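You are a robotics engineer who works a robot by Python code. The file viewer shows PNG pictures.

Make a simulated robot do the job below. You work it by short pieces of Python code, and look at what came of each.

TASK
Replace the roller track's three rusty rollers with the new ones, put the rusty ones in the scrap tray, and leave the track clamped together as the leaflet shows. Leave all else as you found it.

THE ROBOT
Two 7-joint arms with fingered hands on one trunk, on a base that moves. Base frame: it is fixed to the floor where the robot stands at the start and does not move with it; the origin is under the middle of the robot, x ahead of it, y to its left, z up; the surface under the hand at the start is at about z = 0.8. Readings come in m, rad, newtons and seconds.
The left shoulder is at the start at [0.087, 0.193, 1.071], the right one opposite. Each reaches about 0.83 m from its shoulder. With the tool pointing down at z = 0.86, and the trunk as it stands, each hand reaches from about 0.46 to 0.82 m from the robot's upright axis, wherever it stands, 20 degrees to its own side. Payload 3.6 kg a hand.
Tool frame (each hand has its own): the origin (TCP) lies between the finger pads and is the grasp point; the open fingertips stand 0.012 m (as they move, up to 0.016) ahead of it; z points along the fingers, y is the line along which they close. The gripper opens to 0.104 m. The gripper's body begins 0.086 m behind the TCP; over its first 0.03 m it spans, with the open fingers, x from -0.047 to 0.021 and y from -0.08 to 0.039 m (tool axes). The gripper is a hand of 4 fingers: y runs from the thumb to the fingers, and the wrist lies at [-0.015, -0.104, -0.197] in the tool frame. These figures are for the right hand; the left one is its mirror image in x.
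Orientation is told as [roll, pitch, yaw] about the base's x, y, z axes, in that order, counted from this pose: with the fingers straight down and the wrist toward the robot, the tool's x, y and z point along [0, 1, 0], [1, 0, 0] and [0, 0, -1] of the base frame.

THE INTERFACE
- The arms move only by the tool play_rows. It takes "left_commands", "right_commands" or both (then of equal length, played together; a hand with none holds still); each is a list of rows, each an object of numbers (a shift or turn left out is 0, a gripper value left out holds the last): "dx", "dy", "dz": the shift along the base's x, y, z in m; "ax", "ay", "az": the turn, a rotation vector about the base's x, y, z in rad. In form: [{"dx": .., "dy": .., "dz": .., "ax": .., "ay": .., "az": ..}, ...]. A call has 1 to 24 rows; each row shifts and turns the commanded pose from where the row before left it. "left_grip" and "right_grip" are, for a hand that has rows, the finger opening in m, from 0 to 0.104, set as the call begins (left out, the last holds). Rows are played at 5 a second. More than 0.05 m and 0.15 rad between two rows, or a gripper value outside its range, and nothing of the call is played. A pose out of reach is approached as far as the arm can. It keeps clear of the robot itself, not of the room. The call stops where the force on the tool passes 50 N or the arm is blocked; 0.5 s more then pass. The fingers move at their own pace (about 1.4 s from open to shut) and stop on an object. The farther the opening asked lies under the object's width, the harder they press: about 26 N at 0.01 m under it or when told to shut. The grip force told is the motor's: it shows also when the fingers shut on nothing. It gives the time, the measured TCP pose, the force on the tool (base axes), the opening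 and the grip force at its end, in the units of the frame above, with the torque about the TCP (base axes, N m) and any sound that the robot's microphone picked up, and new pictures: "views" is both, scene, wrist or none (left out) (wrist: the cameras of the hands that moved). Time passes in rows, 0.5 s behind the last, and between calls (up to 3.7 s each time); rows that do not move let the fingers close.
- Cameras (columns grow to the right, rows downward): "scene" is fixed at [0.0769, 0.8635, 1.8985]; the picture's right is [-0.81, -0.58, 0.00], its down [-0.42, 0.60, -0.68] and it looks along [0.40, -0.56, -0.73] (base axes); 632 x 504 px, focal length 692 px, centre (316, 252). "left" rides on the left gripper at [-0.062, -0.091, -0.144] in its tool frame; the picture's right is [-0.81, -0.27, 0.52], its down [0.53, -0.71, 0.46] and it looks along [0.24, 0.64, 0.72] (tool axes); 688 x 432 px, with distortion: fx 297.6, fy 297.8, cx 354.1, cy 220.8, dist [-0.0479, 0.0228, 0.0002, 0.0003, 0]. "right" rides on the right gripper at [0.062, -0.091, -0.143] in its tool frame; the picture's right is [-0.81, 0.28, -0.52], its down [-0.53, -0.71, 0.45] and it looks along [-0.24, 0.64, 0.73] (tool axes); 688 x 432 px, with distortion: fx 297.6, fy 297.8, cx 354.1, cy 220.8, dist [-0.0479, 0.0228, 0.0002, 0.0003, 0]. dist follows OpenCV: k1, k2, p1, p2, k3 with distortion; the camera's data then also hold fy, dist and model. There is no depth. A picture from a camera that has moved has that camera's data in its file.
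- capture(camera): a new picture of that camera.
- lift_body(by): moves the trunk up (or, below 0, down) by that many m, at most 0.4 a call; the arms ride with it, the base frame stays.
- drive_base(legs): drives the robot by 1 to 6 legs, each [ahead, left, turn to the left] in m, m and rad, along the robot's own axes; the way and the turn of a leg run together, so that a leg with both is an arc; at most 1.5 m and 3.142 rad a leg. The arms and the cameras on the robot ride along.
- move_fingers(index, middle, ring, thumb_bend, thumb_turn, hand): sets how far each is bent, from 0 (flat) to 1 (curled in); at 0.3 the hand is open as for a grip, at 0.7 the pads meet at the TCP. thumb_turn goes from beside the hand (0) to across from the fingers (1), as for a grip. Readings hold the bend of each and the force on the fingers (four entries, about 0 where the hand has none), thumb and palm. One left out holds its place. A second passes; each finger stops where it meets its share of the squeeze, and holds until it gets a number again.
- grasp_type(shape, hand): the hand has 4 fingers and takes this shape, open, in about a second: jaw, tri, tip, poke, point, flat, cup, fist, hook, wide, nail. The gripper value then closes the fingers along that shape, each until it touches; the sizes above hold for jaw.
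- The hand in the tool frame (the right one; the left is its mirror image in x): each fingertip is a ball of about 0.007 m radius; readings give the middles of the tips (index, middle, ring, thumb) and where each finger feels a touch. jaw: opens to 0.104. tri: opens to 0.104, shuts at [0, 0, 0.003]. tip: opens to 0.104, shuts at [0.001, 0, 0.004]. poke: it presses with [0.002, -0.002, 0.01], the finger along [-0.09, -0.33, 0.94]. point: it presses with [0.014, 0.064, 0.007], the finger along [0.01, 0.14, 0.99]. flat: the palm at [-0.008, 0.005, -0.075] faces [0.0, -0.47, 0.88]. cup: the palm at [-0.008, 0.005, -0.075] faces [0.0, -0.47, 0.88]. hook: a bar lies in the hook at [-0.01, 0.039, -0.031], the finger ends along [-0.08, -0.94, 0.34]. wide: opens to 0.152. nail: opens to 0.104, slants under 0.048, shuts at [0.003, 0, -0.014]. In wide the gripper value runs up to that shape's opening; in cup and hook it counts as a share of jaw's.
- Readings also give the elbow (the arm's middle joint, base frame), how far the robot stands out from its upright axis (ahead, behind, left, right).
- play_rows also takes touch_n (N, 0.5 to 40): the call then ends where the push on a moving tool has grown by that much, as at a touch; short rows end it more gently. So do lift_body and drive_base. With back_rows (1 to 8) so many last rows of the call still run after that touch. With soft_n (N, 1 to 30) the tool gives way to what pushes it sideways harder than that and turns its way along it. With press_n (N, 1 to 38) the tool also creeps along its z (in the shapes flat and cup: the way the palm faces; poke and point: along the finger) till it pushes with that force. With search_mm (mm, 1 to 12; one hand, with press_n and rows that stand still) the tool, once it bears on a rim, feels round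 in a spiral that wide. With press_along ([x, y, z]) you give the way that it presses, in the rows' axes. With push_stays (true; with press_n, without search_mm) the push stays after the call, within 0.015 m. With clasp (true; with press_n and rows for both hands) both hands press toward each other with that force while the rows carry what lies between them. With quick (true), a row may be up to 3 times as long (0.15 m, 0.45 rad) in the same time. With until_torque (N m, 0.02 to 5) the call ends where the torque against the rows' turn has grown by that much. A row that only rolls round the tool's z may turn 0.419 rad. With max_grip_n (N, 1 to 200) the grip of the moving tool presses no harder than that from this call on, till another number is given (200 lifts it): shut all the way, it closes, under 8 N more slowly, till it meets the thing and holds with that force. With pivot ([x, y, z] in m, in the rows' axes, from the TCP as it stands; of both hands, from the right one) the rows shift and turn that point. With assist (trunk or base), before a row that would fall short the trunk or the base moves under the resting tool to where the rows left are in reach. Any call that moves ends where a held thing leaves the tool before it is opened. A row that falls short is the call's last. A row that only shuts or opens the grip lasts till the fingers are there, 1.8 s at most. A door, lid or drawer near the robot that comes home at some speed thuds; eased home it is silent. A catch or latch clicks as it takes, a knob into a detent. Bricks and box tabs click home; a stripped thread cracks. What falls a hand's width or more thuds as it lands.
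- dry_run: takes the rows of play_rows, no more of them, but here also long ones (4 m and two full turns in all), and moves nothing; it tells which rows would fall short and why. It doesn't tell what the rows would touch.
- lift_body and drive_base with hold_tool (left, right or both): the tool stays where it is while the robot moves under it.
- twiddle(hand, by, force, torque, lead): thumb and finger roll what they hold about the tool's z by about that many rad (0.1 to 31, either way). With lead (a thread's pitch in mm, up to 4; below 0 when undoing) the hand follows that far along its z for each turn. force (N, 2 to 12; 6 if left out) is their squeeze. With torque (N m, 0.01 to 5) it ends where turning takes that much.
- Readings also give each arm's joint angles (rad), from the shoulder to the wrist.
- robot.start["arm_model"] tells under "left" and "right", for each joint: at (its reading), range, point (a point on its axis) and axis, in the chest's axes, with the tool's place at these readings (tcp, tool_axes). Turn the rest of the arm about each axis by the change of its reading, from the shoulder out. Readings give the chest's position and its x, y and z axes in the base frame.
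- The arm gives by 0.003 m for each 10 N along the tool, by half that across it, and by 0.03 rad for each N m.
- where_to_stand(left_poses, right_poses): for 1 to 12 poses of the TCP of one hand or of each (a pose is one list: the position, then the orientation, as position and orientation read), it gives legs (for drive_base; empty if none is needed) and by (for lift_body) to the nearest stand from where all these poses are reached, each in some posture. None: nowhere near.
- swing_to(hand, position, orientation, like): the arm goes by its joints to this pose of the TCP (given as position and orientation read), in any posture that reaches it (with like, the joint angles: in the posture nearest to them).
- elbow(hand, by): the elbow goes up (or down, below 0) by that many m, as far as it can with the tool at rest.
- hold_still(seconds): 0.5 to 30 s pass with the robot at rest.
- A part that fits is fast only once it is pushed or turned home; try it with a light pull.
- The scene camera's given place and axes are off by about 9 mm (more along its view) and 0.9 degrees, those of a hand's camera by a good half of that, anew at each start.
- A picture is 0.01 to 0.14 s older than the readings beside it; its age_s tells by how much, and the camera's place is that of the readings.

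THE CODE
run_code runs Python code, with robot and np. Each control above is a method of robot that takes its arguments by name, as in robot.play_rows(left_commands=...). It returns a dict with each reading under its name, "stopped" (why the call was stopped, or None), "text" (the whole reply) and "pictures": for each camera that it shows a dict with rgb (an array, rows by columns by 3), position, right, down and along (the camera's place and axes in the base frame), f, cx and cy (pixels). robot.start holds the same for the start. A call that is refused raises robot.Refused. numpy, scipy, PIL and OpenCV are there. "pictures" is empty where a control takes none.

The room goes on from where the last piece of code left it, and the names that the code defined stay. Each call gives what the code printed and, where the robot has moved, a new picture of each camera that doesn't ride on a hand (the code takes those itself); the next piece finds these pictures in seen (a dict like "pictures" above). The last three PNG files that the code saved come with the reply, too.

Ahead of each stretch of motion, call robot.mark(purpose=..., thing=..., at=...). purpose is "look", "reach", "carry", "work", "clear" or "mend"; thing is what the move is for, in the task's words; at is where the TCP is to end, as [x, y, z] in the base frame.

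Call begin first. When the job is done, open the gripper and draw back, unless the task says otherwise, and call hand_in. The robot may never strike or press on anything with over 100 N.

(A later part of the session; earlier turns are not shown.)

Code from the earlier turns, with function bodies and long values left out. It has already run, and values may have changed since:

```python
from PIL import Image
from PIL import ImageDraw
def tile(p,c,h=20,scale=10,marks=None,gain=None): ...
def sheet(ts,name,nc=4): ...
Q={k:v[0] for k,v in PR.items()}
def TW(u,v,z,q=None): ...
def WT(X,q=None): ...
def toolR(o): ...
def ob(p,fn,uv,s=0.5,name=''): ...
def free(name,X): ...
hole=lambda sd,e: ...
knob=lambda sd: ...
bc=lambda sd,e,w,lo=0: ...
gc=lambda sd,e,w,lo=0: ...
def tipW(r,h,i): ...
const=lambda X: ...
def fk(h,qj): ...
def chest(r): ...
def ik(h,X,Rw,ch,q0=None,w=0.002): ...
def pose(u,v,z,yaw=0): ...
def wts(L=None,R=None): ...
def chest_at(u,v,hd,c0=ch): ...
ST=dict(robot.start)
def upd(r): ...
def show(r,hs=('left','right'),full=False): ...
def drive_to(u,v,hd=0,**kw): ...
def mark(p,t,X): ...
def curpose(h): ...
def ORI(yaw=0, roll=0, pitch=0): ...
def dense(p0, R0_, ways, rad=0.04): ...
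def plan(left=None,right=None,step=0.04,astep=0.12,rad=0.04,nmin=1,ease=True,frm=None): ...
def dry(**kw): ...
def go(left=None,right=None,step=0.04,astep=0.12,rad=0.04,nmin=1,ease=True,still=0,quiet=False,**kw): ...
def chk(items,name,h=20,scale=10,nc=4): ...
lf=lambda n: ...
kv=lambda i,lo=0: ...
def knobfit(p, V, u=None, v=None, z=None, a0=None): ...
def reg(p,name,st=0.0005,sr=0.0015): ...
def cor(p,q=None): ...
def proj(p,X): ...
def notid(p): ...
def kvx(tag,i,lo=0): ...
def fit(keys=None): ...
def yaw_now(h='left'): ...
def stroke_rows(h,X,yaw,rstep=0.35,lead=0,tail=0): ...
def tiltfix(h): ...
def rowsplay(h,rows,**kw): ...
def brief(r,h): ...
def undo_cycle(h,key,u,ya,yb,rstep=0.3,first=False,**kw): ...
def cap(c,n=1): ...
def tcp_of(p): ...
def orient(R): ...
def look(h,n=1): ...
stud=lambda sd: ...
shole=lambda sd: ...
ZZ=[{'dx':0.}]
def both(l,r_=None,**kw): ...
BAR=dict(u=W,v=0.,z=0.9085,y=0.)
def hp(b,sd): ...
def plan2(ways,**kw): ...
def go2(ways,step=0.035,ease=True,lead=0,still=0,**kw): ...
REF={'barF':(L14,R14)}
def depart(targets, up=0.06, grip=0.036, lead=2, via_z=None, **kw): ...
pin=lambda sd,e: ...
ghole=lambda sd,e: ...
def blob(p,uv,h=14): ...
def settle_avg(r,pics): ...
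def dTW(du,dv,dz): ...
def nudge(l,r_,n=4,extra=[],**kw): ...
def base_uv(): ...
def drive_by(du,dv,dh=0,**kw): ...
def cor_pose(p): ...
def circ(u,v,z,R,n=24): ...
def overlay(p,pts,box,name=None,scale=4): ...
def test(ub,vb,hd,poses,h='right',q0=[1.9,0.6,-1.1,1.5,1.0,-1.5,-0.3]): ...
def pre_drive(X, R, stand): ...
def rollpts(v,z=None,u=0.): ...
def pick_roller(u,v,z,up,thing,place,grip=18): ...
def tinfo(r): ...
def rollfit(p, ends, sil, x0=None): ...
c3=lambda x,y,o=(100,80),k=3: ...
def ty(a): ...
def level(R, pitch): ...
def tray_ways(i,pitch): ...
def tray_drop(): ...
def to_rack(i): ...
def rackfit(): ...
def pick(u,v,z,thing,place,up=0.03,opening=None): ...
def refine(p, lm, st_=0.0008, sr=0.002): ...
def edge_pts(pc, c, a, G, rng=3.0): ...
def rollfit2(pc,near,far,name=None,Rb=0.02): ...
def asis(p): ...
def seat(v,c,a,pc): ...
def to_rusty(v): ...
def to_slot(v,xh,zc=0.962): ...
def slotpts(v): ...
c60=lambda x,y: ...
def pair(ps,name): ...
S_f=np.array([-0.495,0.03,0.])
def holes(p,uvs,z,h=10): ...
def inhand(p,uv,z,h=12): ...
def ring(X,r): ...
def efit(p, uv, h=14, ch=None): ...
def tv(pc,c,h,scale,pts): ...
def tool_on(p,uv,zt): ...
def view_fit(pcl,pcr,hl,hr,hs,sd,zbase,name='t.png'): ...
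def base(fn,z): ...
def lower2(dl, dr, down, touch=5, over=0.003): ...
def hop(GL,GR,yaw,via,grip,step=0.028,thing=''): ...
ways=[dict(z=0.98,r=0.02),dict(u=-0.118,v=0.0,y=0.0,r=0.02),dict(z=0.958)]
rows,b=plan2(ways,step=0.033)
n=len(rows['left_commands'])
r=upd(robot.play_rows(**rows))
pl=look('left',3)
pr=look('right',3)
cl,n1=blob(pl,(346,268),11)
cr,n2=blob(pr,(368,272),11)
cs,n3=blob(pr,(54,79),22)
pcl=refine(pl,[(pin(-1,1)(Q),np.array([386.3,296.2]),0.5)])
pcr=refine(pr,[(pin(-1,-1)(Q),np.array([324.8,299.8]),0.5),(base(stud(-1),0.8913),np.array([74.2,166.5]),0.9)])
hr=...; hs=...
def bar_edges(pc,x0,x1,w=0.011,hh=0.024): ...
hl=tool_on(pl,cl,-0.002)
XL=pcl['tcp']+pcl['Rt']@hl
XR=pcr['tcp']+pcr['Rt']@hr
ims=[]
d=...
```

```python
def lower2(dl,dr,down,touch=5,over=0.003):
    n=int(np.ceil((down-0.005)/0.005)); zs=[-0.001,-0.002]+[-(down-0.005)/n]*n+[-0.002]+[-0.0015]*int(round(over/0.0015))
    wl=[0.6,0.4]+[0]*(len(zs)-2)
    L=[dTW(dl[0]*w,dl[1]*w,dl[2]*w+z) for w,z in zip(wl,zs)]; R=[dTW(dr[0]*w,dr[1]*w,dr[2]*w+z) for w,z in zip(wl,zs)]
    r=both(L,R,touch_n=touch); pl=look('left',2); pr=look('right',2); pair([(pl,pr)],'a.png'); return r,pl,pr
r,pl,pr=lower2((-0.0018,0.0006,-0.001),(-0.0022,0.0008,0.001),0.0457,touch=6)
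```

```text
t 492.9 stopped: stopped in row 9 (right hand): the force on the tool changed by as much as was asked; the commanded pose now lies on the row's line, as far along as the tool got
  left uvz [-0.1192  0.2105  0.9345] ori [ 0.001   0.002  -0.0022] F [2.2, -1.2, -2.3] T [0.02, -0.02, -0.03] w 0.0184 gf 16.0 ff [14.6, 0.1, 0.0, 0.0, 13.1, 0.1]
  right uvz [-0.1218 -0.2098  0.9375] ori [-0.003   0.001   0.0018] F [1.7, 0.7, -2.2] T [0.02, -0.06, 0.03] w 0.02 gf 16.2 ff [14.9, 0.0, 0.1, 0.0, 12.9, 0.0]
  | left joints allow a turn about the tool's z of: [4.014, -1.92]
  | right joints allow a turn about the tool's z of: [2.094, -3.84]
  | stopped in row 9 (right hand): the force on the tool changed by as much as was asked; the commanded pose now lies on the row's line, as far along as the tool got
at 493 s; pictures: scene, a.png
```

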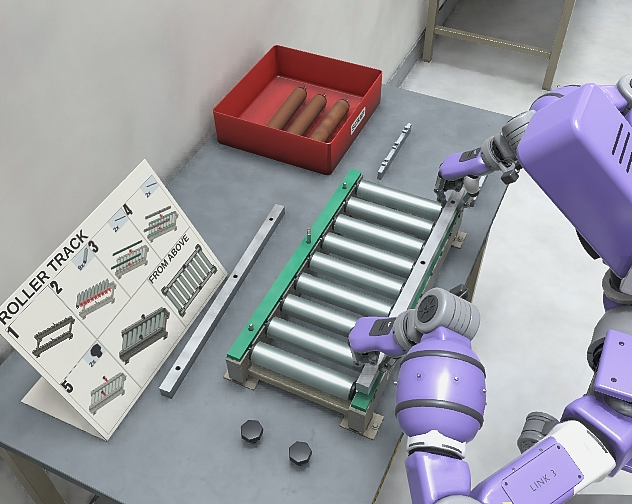

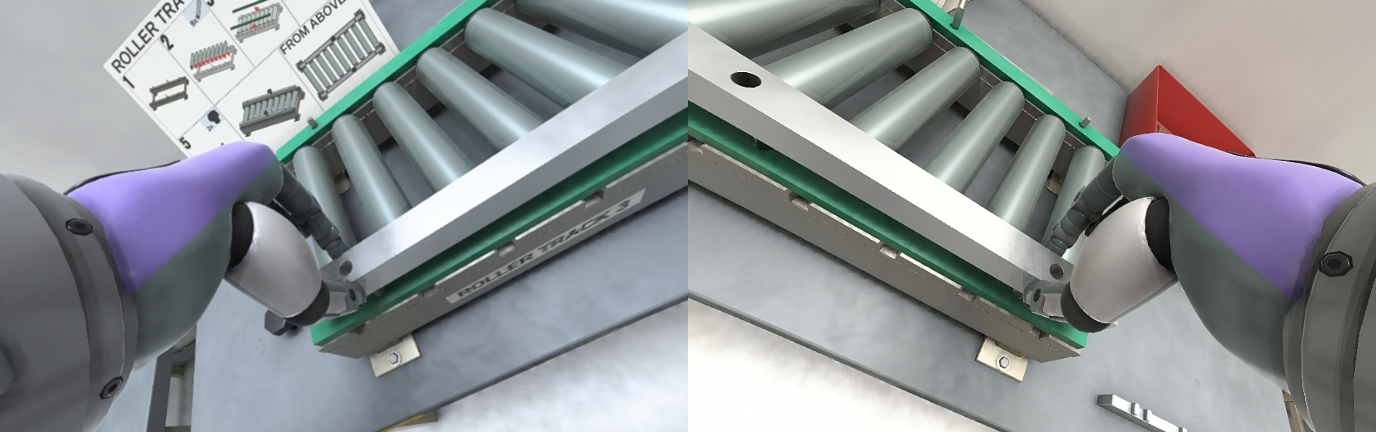

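```python
pl=look('left',3); pr=look('right',3)
cl,n1=blob(pl,(346,268),11); cr,n2=blob(pr,(368,272),11); cs,n3=blob(pr,(57,79),22); print(cl,cr,cs,n1,n2,n3)
for zt in (-0.003,-0.004,-0.005,-0.006): print(zt,np.linalg.norm(tool_on(pr,cr,zt)-tool_on(pr,cs,zt)))
hl=tool_on(pl,cl,-0.002); hr=tool_on(pr,cr,-0.0048); hs=tool_on(pr,cs,-0.0048); print(hl,hr,hs)
view_fit(asis(pl),asis(pr),hl,hr,hs,-1,0.8913)
chk([(pl,pin(1,1)),(pr,pin(1,-1)),(pr,stud(1))],'u.png',h=16,scale=12,nc=3)
```

```text
[345.4478 268.7745] [368.6393 271.6928] [58.0475 79.7604] 148.625 158.4375 356.3125
-0.003 0.1802623954524207
-0.004 0.17896541315331008
-0.005 0.1776684308541995
-0.006 0.1763714485550889
[-0.0022 -0.0001 -0.002 ] [-0.0021  0.0006 -0.0048] [ 0.1758  0.0004 -0.0048]
left hole [-0.0008 -0.0001  0.9365] right hole [-0.0032 -0.0012  0.9419] stud hole [-0.0034 -0.0033  0.9412]
left [308.9 118.7]
right [400.  117.3]
right [277.6  -8.9]
at 493 s; pictures: t.png, u.png
```

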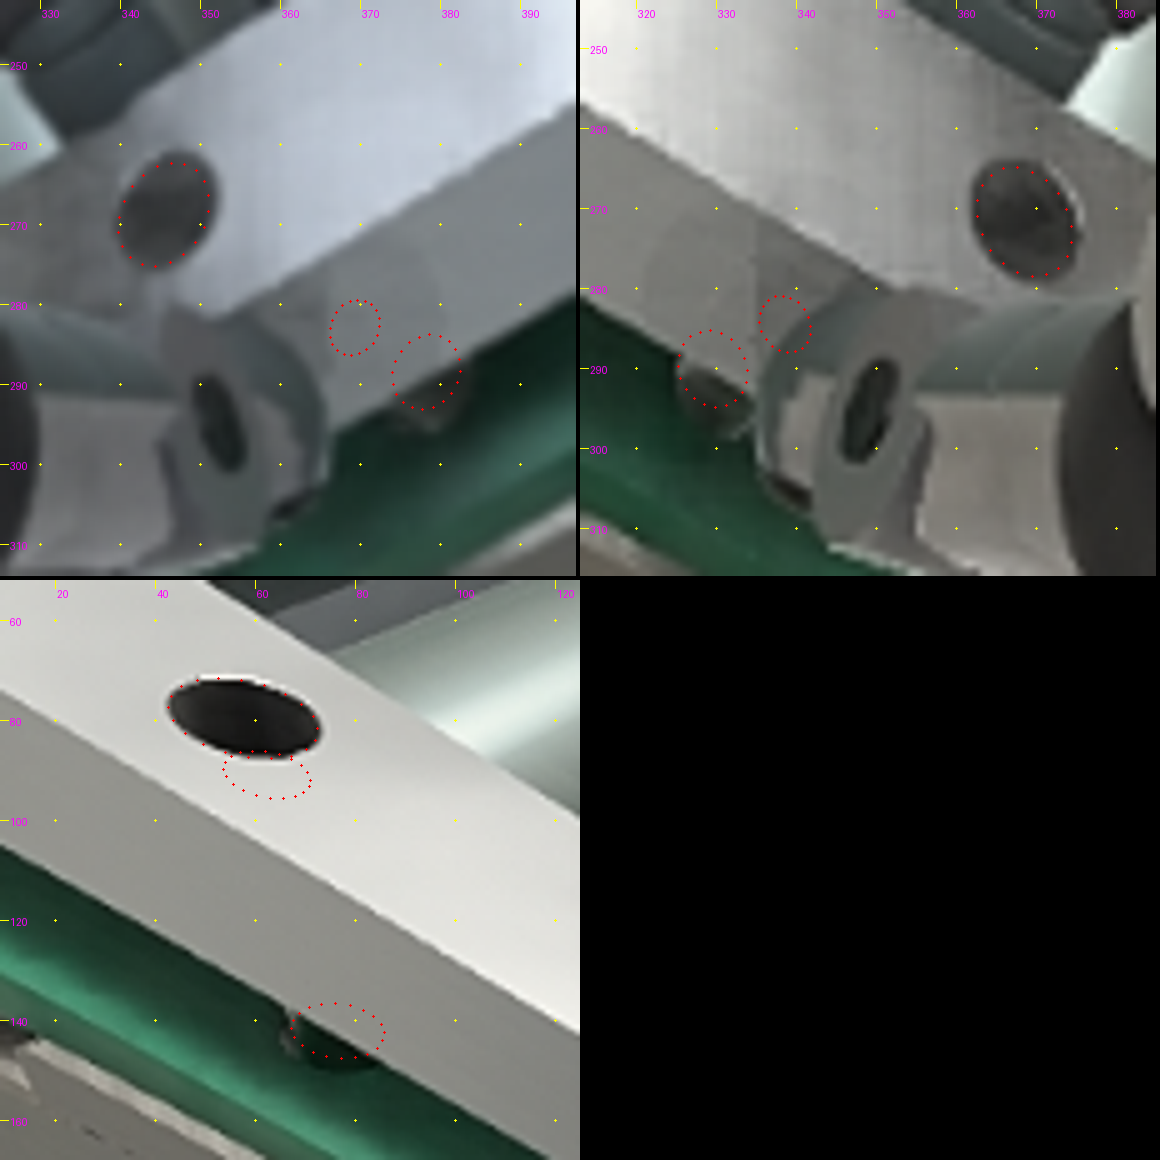

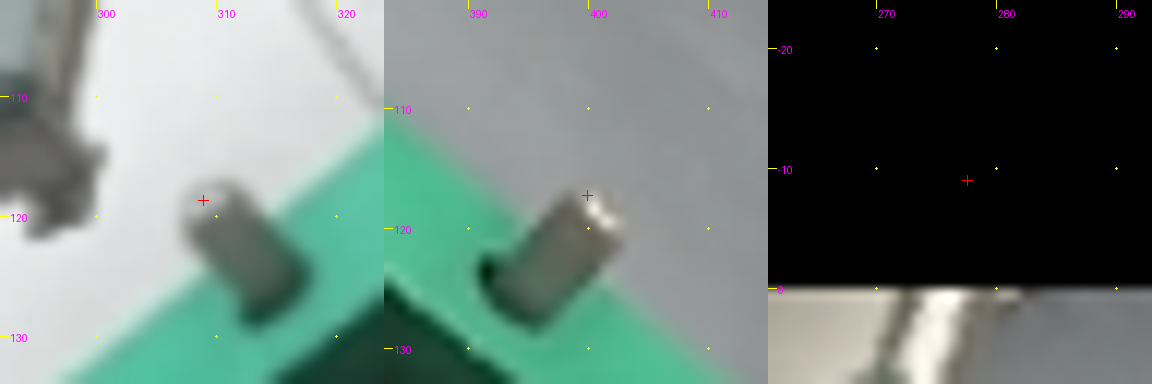

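```python
r,pl,pr=lower2((0.0004,0.0005,0.002),(0.0026,0.0005,-0.002),0.0245,touch=6)
```

```text
t 495.4 stopped: stopped in row 9 (left hand): the force on the tool changed by as much as was asked; the commanded pose now lies on the row's line, as far along as the tool got
  left uvz [-0.1205  0.2137  0.9143] ori [ 0.001   0.002  -0.0022] F [-0.6, 0.3, 0.3] T [0.01, -0.04, 0.02] w 0.0188 gf 16.1 ff [14.2, 0.0, 0.0, 0.0, 15.1, 0.0]
  right uvz [-0.1184 -0.2081  0.9115] ori [-0.002   0.001   0.0018] F [0.4, 0.3, 1.7] T [0.01, 0.02, 0.01] w 0.0209 gf 16.3 ff [15.1, 0.0, 0.0, 0.1, 14.3, 0.1]
  | left joints allow a turn about the tool's z of: [4.014, -1.745]
  | right joints allow a turn about the tool's z of: [2.094, -4.014]
  | stopped in row 9 (left hand): the force on the tool changed by as much as was asked; the commanded pose now lies on the row's line, as far along as the tool got
at 495 s; pictures: scene, a.png
```

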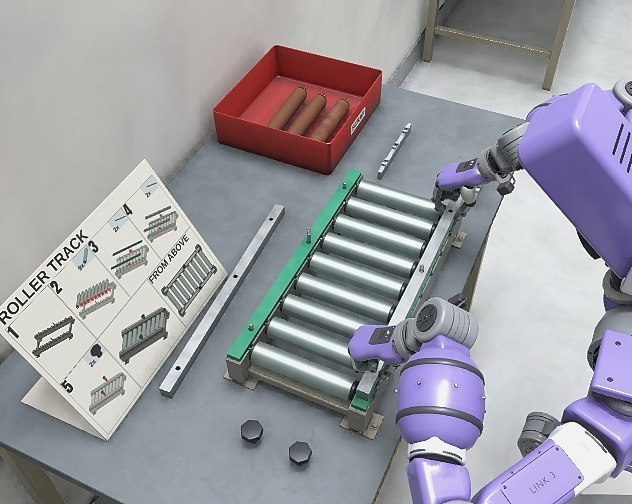

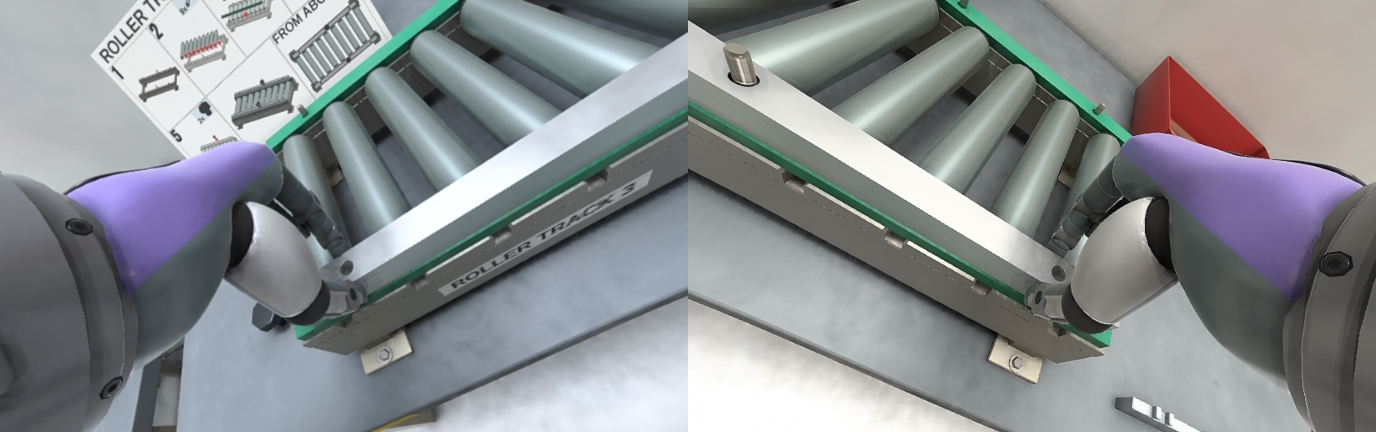

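```python
a,b=REF['barN']
def cr2(p,box,k=3): return Image.fromarray(p['rgb']).crop(box).resize(((box[2]-box[0])*k,(box[3]-box[1])*k),Image.BICUBIC)
def cmp4(new,old,name):
    im=Image.new('RGB',(1440,1080))
    for j,(l,r_) in enumerate((new,old)):
        im.paste(cr2(l,(290,180,530,360)),(0,540*j)); im.paste(cr2(r_,(190,180,430,360)),(720,540*j))
    im.save(name)
cmp4((pl,pr),(a,b),'c.png')
im=Image.new('RGB',(1200,600)); im.paste(cr2(pr,(0,20,150,170),4),(0,0)); im.paste(cr2(b,(0,20,150,170),4),(600,0)); im.save('d.png')
```

```text
at 495 s; pictures: c.png, d.png
```

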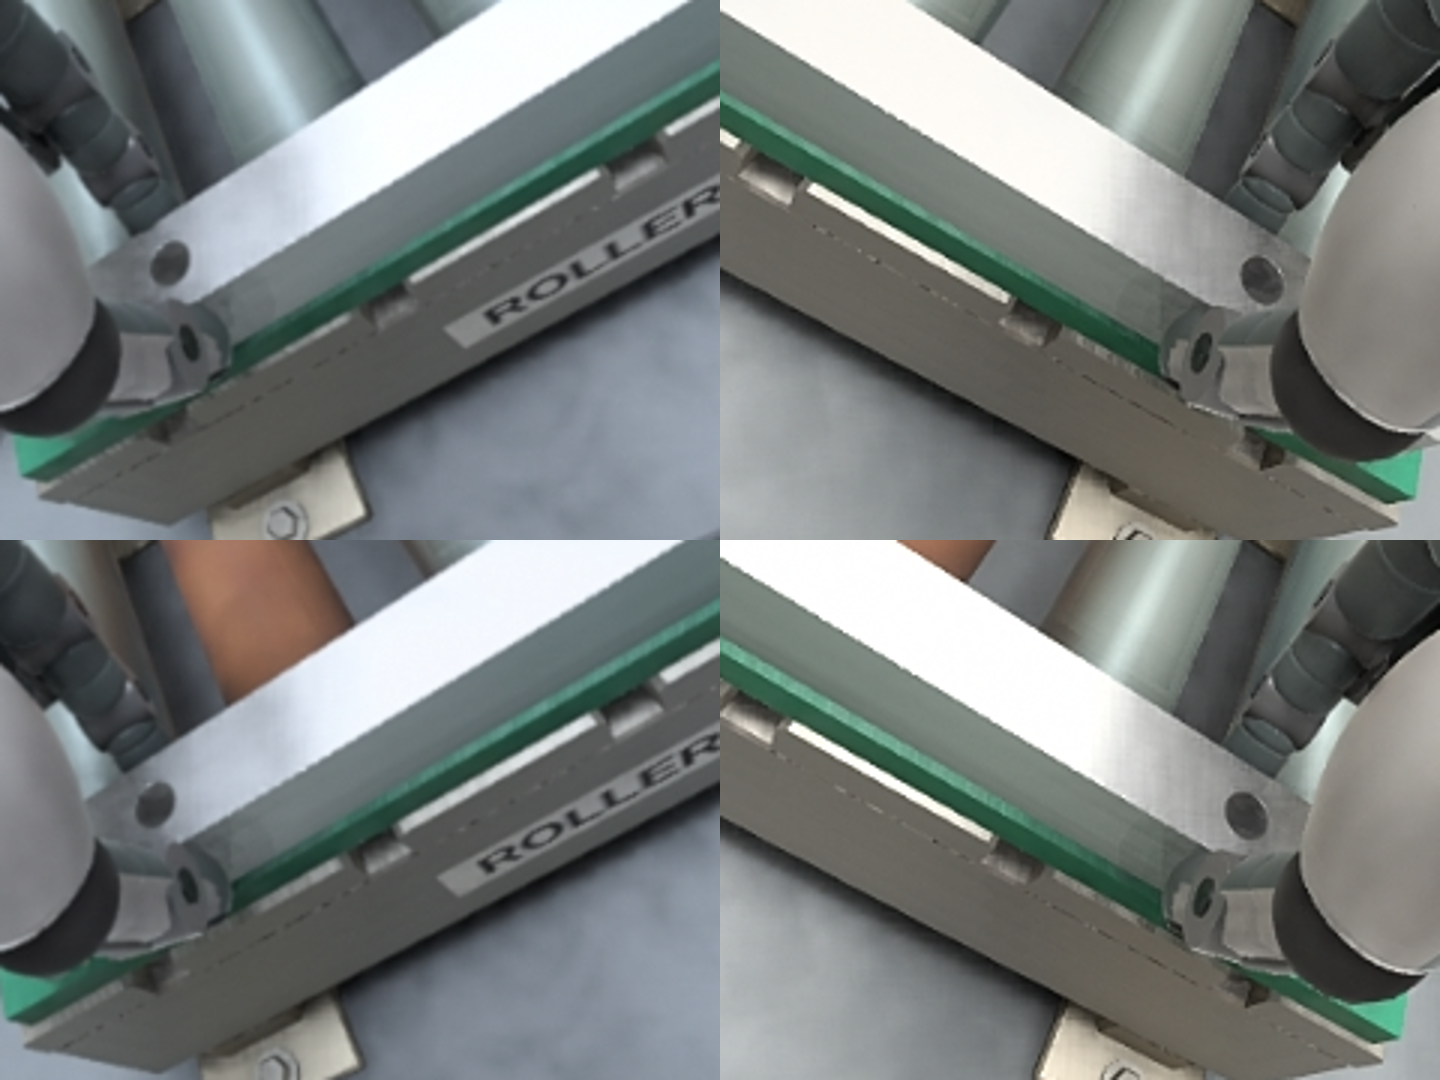

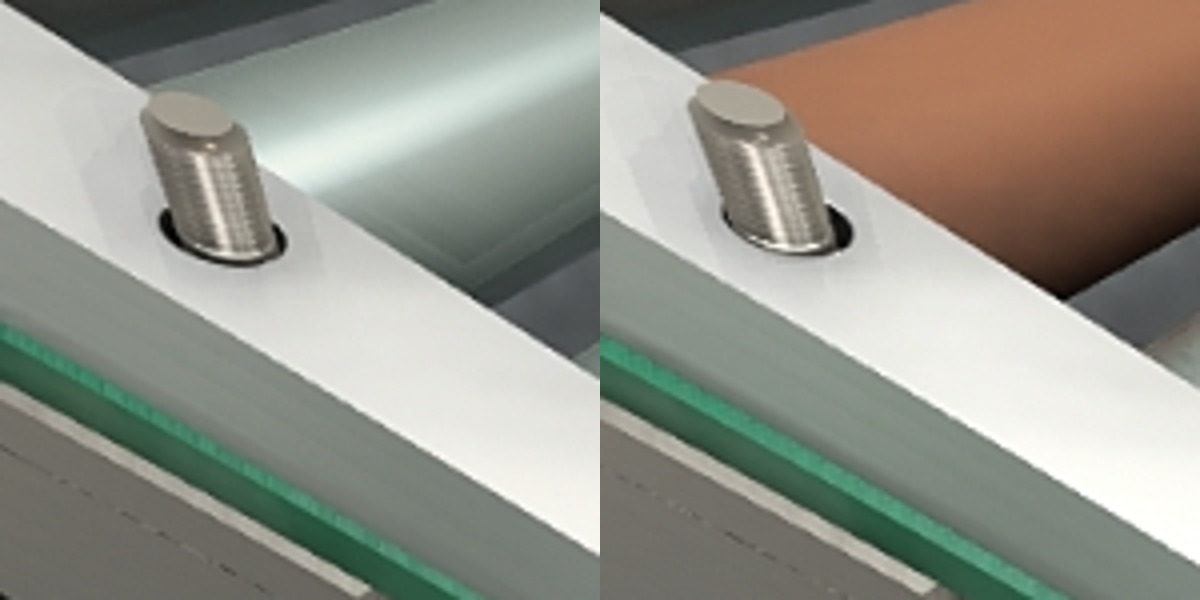

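```python
mark('clear','near bar',np.r_[ST['right_position'][:2],0.955])
b0,hd=base_uv(); du=S_f[0]-b0[0]; dv=S_f[1]-b0[1]
ws={}
for h,G in (('left',(0.2268,0.3045)),('right',(0.2526,-0.1153))):
    p,_=curpose(h); ws[h]=[(np.r_[p[:2],0.96],None,0.02),(TW(G[0]-du-0.003,G[1]-dv,0.95),ORI(0.063))]
rows=plan(**ws,step=0.036)
for k in rows: rows[k]=ZZ*2+rows[k]
d=robot.dry_run(**rows)['text']; assert 'every row' in d,d
mark('reach','far bar',TW(0.2526,-0.1153,0.82))
r=upd(robot.play_rows(**rows,left_grip=0.036,right_grip=0.036)); show(r)
if not r['stopped']:
    r=drive_by(du,dv,0); show(r)
    pl=look('left',2); pr=look('right',2); settle_avg(r,[pl,pr]); pair([(pl,pr)],'a.png')
    for p,X in ((pl,TW(0.2268,0.3045,0.824)),(pr,TW(0.2526,-0.1153,0.824))):
        uv=proj(asis(p),X); print(uv); holes(p,[uv],0.824,10)
```

```text
t 499.6 stopped: None
  left uvz [0.1489 0.2984 0.9483] ori [-0.001   0.001   0.0588] F [0.5, 0.2, 0.6] T [-0.01, -0.01, -0.02] w 0.0359 gf 0.0 ff [0.0, 0.0, 0.0, 0.0, 0.1, 0.0]
  right uvz [ 0.1747 -0.1189  0.947 ] ori [-0.001  -0.001   0.0588] F [-0.1, -0.3, -0.2] T [0.02, -0.02, -0.01] w 0.034 gf 0.1 ff [0.0, 0.0, 0.0, 0.1, 0.0, 0.0]
  | left joints allow a turn about the tool's z of: [0.873, -1.222]
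  | right joints allow a turn about the tool's z of: [0.873, -0.698]
base (array([-0.4933,  0.0305]), np.float64(-0.003965199429788374))
t 501.1 stopped: None
  left uvz [0.223  0.3024 0.9484] ori [-0.001   0.001   0.0588] F [-0.2, 0.2, 0.5] T [0.01, 0.0, 0.0] w 0.0359 gf 0.0 ff [0.1, 0.0, 0.0, 0.0, 0.0, 0.0]
  right uvz [ 0.2507 -0.1148  0.9456] ori [-0.001  -0.001   0.0588] F [0.5, 0.3, 1.0] T [0.01, -0.02, 0.0] w 0.034 gf 0.0 ff [0.0, 0.0, 0.0, 0.0, 0.1, 0.0]
[414.6603 313.2139]
left [416.  314.1] 75 [0.2255 0.3036 0.824 ]
[292.104 314.415]
right [292.1 315.6] 88 [ 0.2517 -0.1159  0.824 ]
at 501 s; pictures: scene, a.png
```

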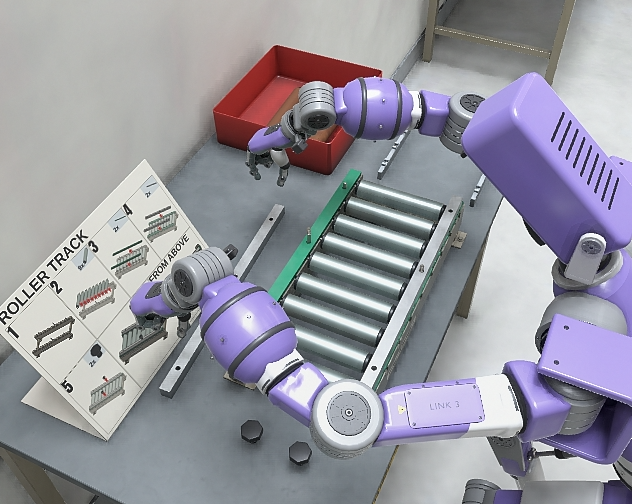

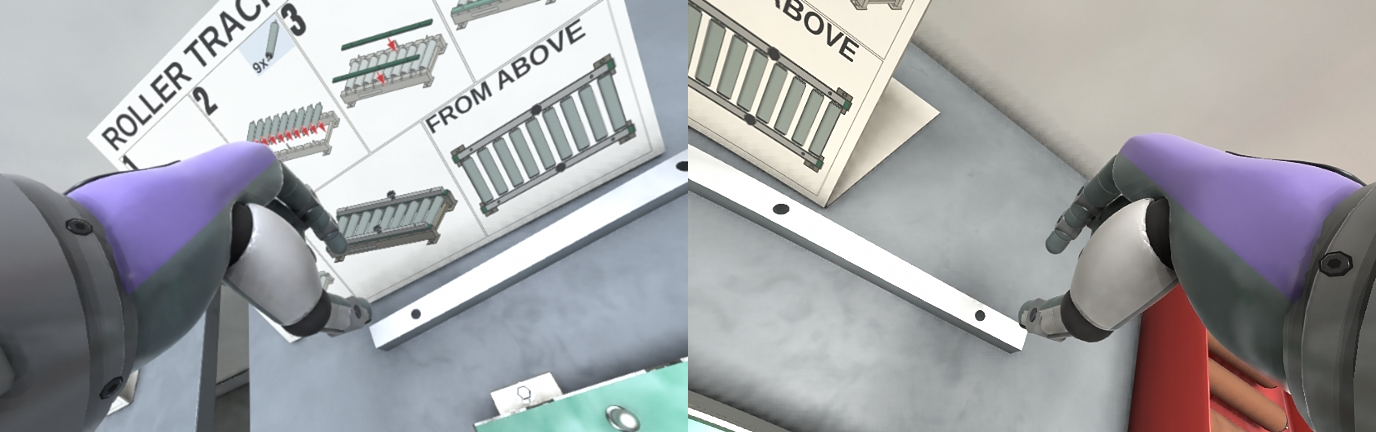

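```python
GA=[TW(0.2258,0.3038,0.8205),TW(0.2519,-0.1158,0.8205)]
ws=dict(left=[(GA[0]+[0,0,0.05],ORI(0.062),0.02),(GA[0],None)],right=[(GA[1]+[0,0,0.05],ORI(0.062),0.02),(GA[1],None)])
dry(**ws,step=0.022)
r=go(**ws,step=0.022,still=1)
pl=look('left',2); pr=look('right',2); settle_avg(r,[pl,pr]); pair([(pl,pr)],'a.png')
print(WT(np.array(ST['left_position'])),WT(np.array(ST['right_position'])))
for p,G in ((pl,GA[0]),(pr,GA[1])): inhand(p,proj(asis(p),np.r_[G[:2],0.824]),0.824,11)
```

```text
8 rows: every row is in reach
t 503.1 stopped: None
  left uvz [0.2267 0.3028 0.8206] ori [-0.001   0.001   0.0588] F [0.6, -0.3, 0.2] T [-0.04, 0.01, 0.01] w 0.0359 gf 0.1 ff [0.0, 0.1, 0.0, 0.0, 0.0, 0.0]
  right uvz [ 0.2532 -0.1172  0.8229] ori [-0.001  -0.001   0.0568] F [-0.2, -1.1, 0.4] T [0.03, 0.02, -0.02] w 0.034 gf 0.0 ff [0.1, 0.1, 0.1, 0.0, 0.0, 0.0]
  | left joints allow a turn about the tool's z of: [0.873, -1.222]
  | right joints allow a turn about the tool's z of: [0.873, -0.698]
[0.2267 0.3034 0.821 ] [ 0.2535 -0.1172  0.8228]
left [343.2 271.7] 140 uvz [0.2254 0.3035 0.824 ] tool [-0.0004 -0.0014 -0.0026]
right [361.7 273.3] 168 uvz [ 0.2531 -0.117   0.824 ] tool [ 0.0002 -0.0006 -0.0012]
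at 503 s; pictures: scene, a.png
```

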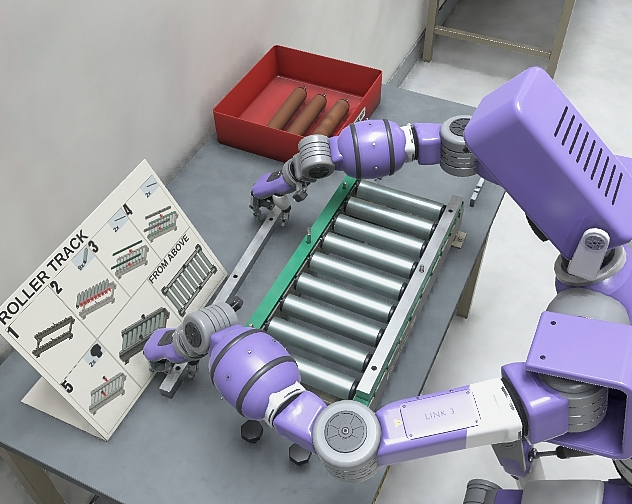

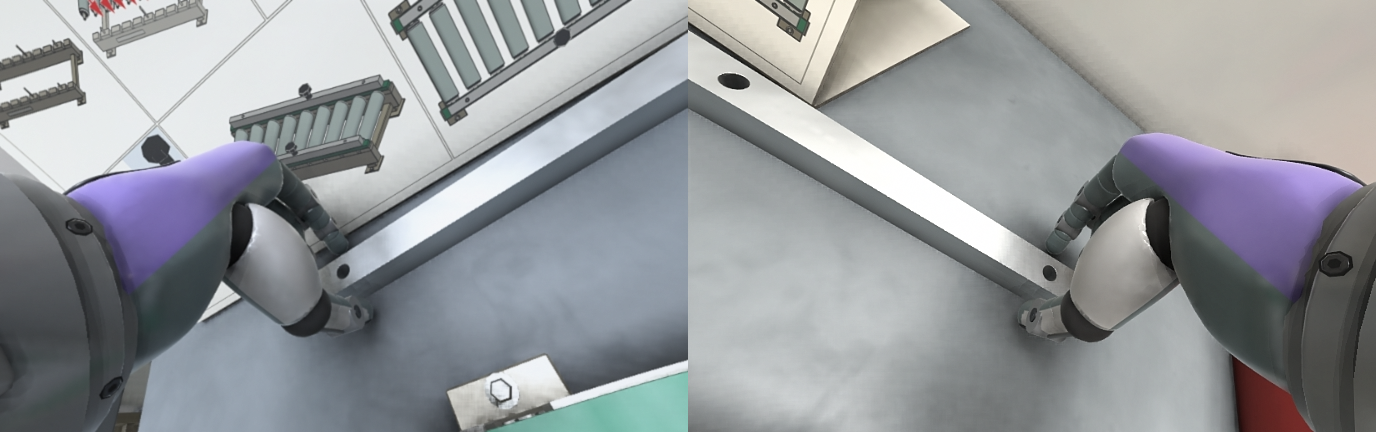

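```python
r=both(ZZ*2,[dict(dz=-0.0015),dict(dx=0.)],left_grip=0.008,right_grip=0.008,max_grip_n=16); print(r['left_touch'],r['right_touch'])
mark('carry','far bar',TW(0.118,-0.2102,0.912))
assert 0.014<r['left_gripper_width']<0.026 and 0.014<r['right_gripper_width']<0.026
r=both([dict(dz=0.002),dict(dz=0.005),dict(dz=0.008),dict(dz=0.008),dict(dz=0.004)]); print(r['left_touch'],r['right_touch'])
assert not r['stopped'] and 0.014<r['left_gripper_width']<0.026 and 0.014<r['right_gripper_width']<0.026 and r['left_force'][2]+r['right_force'][2]<-2.5
BAR.clear(); BAR.update(u=0.2395,v=0.0935,z=0.848,y=0.062)
ways=[dict(z=0.975,r=0.03),dict(u=0.118,v=0.0,y=0.0,r=0.012),dict(z=0.9585)]
rows,b=plan2(ways,step=0.03); d=robot.dry_run(**rows)['text']; assert 'every row' in d
r=go2(ways,step=0.03,still=1); print(r['left_touch'],r['right_touch'])
pl=look('left',3); pr=look('right',3); settle_avg(r,[pl,pr]); pair([(pl,pr)],'a.png')
cl,n1=blob(pl,(343,271),11); cr,n2=blob(pr,(362,272),11); cs,n3=blob(pr,(46,79),22); print(cl,cr,cs,n1,n2,n3)
for zt in (-0.001,-0.002,-0.003,-0.004): print(zt,np.linalg.norm(tool_on(pr,cr,zt)-tool_on(pr,cs,zt)))
hl=tool_on(pl,cl,-0.0026); hr=tool_on(pr,cr,-0.0026); hs=tool_on(pr,cs,-0.0026); print(hl,hr,hs)
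view_fit(asis(pl),asis(pr),hl,hr,hs,1,0.8913)
```

```text
t 503.9 stopped: None
  left uvz [0.2266 0.3027 0.8205] ori [-0.001   0.001   0.0588] F [0.1, 0.3, -0.1] T [-0.02, -0.05, -0.02] w 0.0198 gf 15.8 ff [8.3, 0.0, 0.0, 0.0, 8.7, 0.0]
  right uvz [ 0.253  -0.1173  0.8205] ori [-0.001   0.001   0.0588] F [0.2, -0.1, 0.1] T [0.01, -0.02, 0.01] w 0.0171 gf 16.3 ff [11.3, 0.1, 0.0, 0.0, 11.6, 0.1]
  | left joints allow a turn about the tool's z of: [0.873, -1.222]
  | right joints allow a turn about the tool's z of: [0.873, -0.698]
[[-0.0002, 0.01, 0.0046], None, None, [0.0001, -0.0117, 0.0028]] [[-0.0001, 0.0104, 0.0037], None, None, [-0.0003, -0.0107, 0.003]]
t 505.4 stopped: None
  left uvz [0.2278 0.3038 0.8447] ori [0.001  0.001  0.0608] F [-0.3, 2.3, -1.6] T [0.05, 0.02, 0.08] w 0.0189 gf 15.9 ff [13.9, 0.0, 0.0, 0.1, 13.7, 0.0]
  right uvz [ 0.2536 -0.1173  0.8453] ori [-0.001  -0.001   0.0568] F [0.8, -2.2, -1.7] T [-0.02, 0.01, -0.03] w 0.0151 gf 15.8 ff [14.7, 0.0, 0.0, 0.1, 14.8, 0.0]
  | left joints allow a turn about the tool's z of: [0.873, -1.222]
  | right joints allow a turn about the tool's z of: [1.047, -0.698]
[[-0.0035, 0.0106, 0.0047], None, None, [-0.0009, -0.0105, 0.0015]] [[-0.0001, 0.0111, 0.0038], None, None, [-0.0007, -0.0106, 0.0026]]
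t 508.2 stopped: None
  left uvz [0.1199 0.2121 0.9567] ori [ 0.002  -0.003  -0.0002] F [0.3, 3.5, -2.0] T [0.03, 0.02, 0.06] w 0.018 gf 15.5 ff [13.6, 0.0, 0.1, 0.0, 13.7, 0.1]
  right uvz [ 0.118  -0.2092  0.9565] ori [ 0.002  -0.005  -0.0022] F [0.5, -4.4, -2.8] T [0.01, 0.01, -0.05] w 0.0151 gf 16.2 ff [14.7, 0.1, 0.0, 0.0, 14.6, 0.1]
  | left joints allow a turn about the tool's z of: [2.094, -2.269]
  | right joints allow a turn about the tool's z of: [2.269, -1.92]
[[-0.0024, 0.011, 0.0037], None, None, [-0.0004, -0.0121, 0.0026]] [[-0.0001, 0.0105, 0.0047], None, None, [0.0003, -0.0111, 0.0026]]
[343.8936 270.5905] [364.7397 272.3271] [48.8475 77.0398] 128.75 171.375 380.125
-0.001 0.18321882340498044
-0.002 0.18191927018870557
-0.003 0.18061971697243068
-0.004 0.17932016375615578
[-0.0011 -0.001  -0.0026] [-0.0008  0.0003 -0.0026] [ 0.1803  0.0006 -0.0026]
left hole [0.0016 0.0012 0.9599] right hole [0.0007 0.0003 0.9592] stud hole [0.0015 0.0014 0.9595]
at 508 s; pictures: scene, a.png, t.png
```

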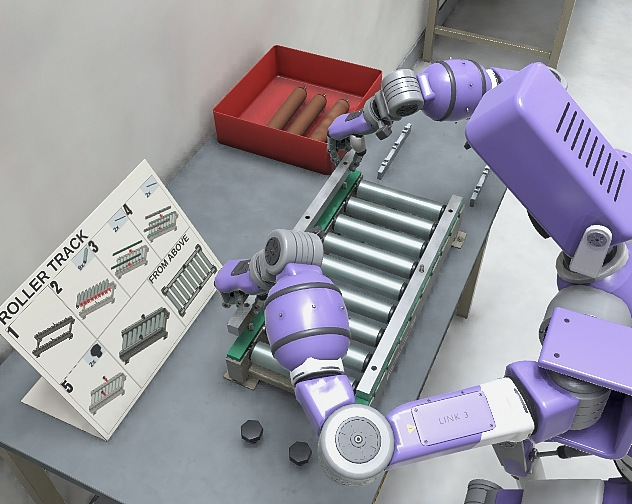

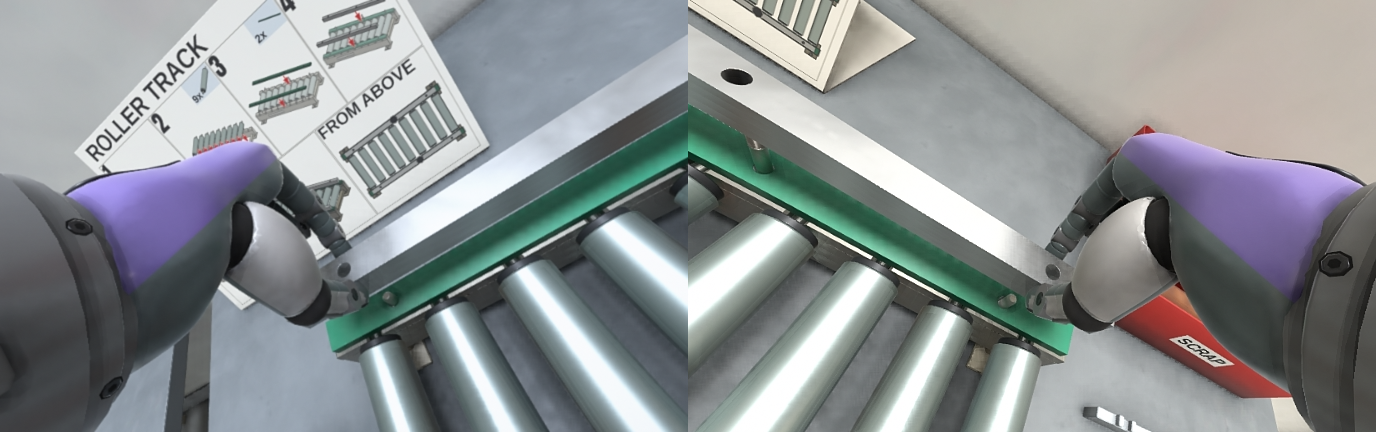

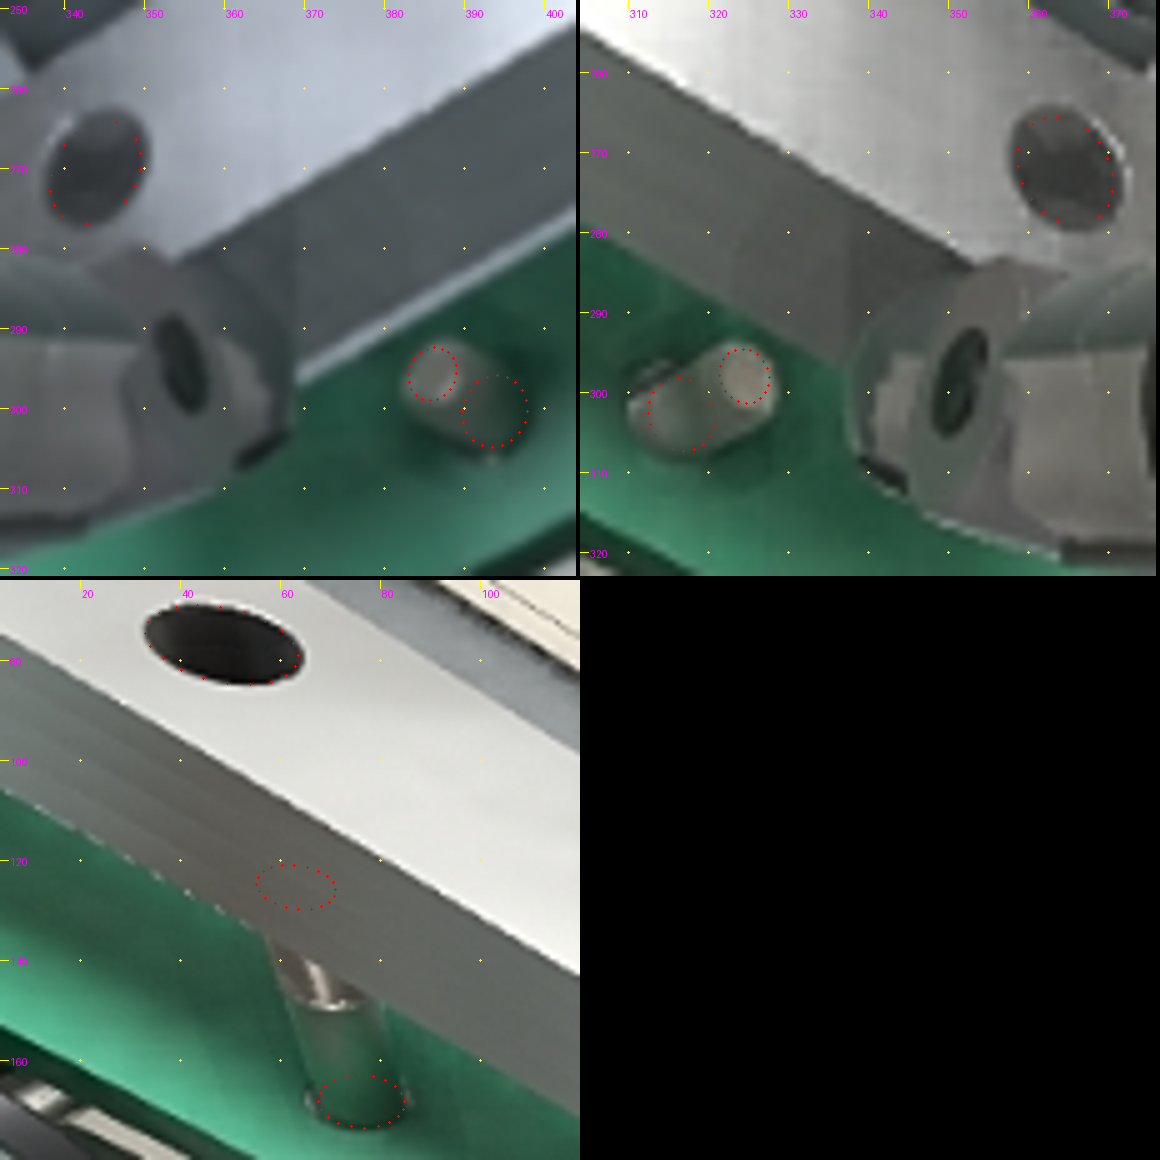

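```python
r,pl,pr=lower2((-0.0012,0.0002,0.0),(-0.0003,-0.0018,0.0),0.045,touch=7)
cmp4((pl,pr),REF['barF'],'c.png')
im=Image.new('RGB',(1200,600)); im.paste(cr2(pr,(0,20,150,170),4),(0,0)); im.paste(cr2(REF['barF'][1],(0,20,150,170),4),(600,0)); im.save('d.png')
```

```text
t 511.1 stopped: None
  left uvz [0.1174 0.2116 0.913 ] ori [ 0.003  -0.004  -0.0042] F [-0.6, -2.2, 2.3] T [0.0, 0.01, -0.11] w 0.0181 gf 16.2 ff [14.6, 0.0, 0.0, 0.0, 15.1, 0.0]
  right uvz [ 0.1168 -0.2119  0.9123] ori [ 0.004  -0.005  -0.0002] F [1.1, -1.2, 2.5] T [0.02, 0.02, -0.02] w 0.0153 gf 16.2 ff [15.9, 0.1, 0.0, 0.0, 15.6, 0.0]
  | left joints allow a turn about the tool's z of: [2.094, -2.269]
  | right joints allow a turn about the tool's z of: [2.443, -1.92]
at 511 s; pictures: scene, a.png, c.png, d.png
```

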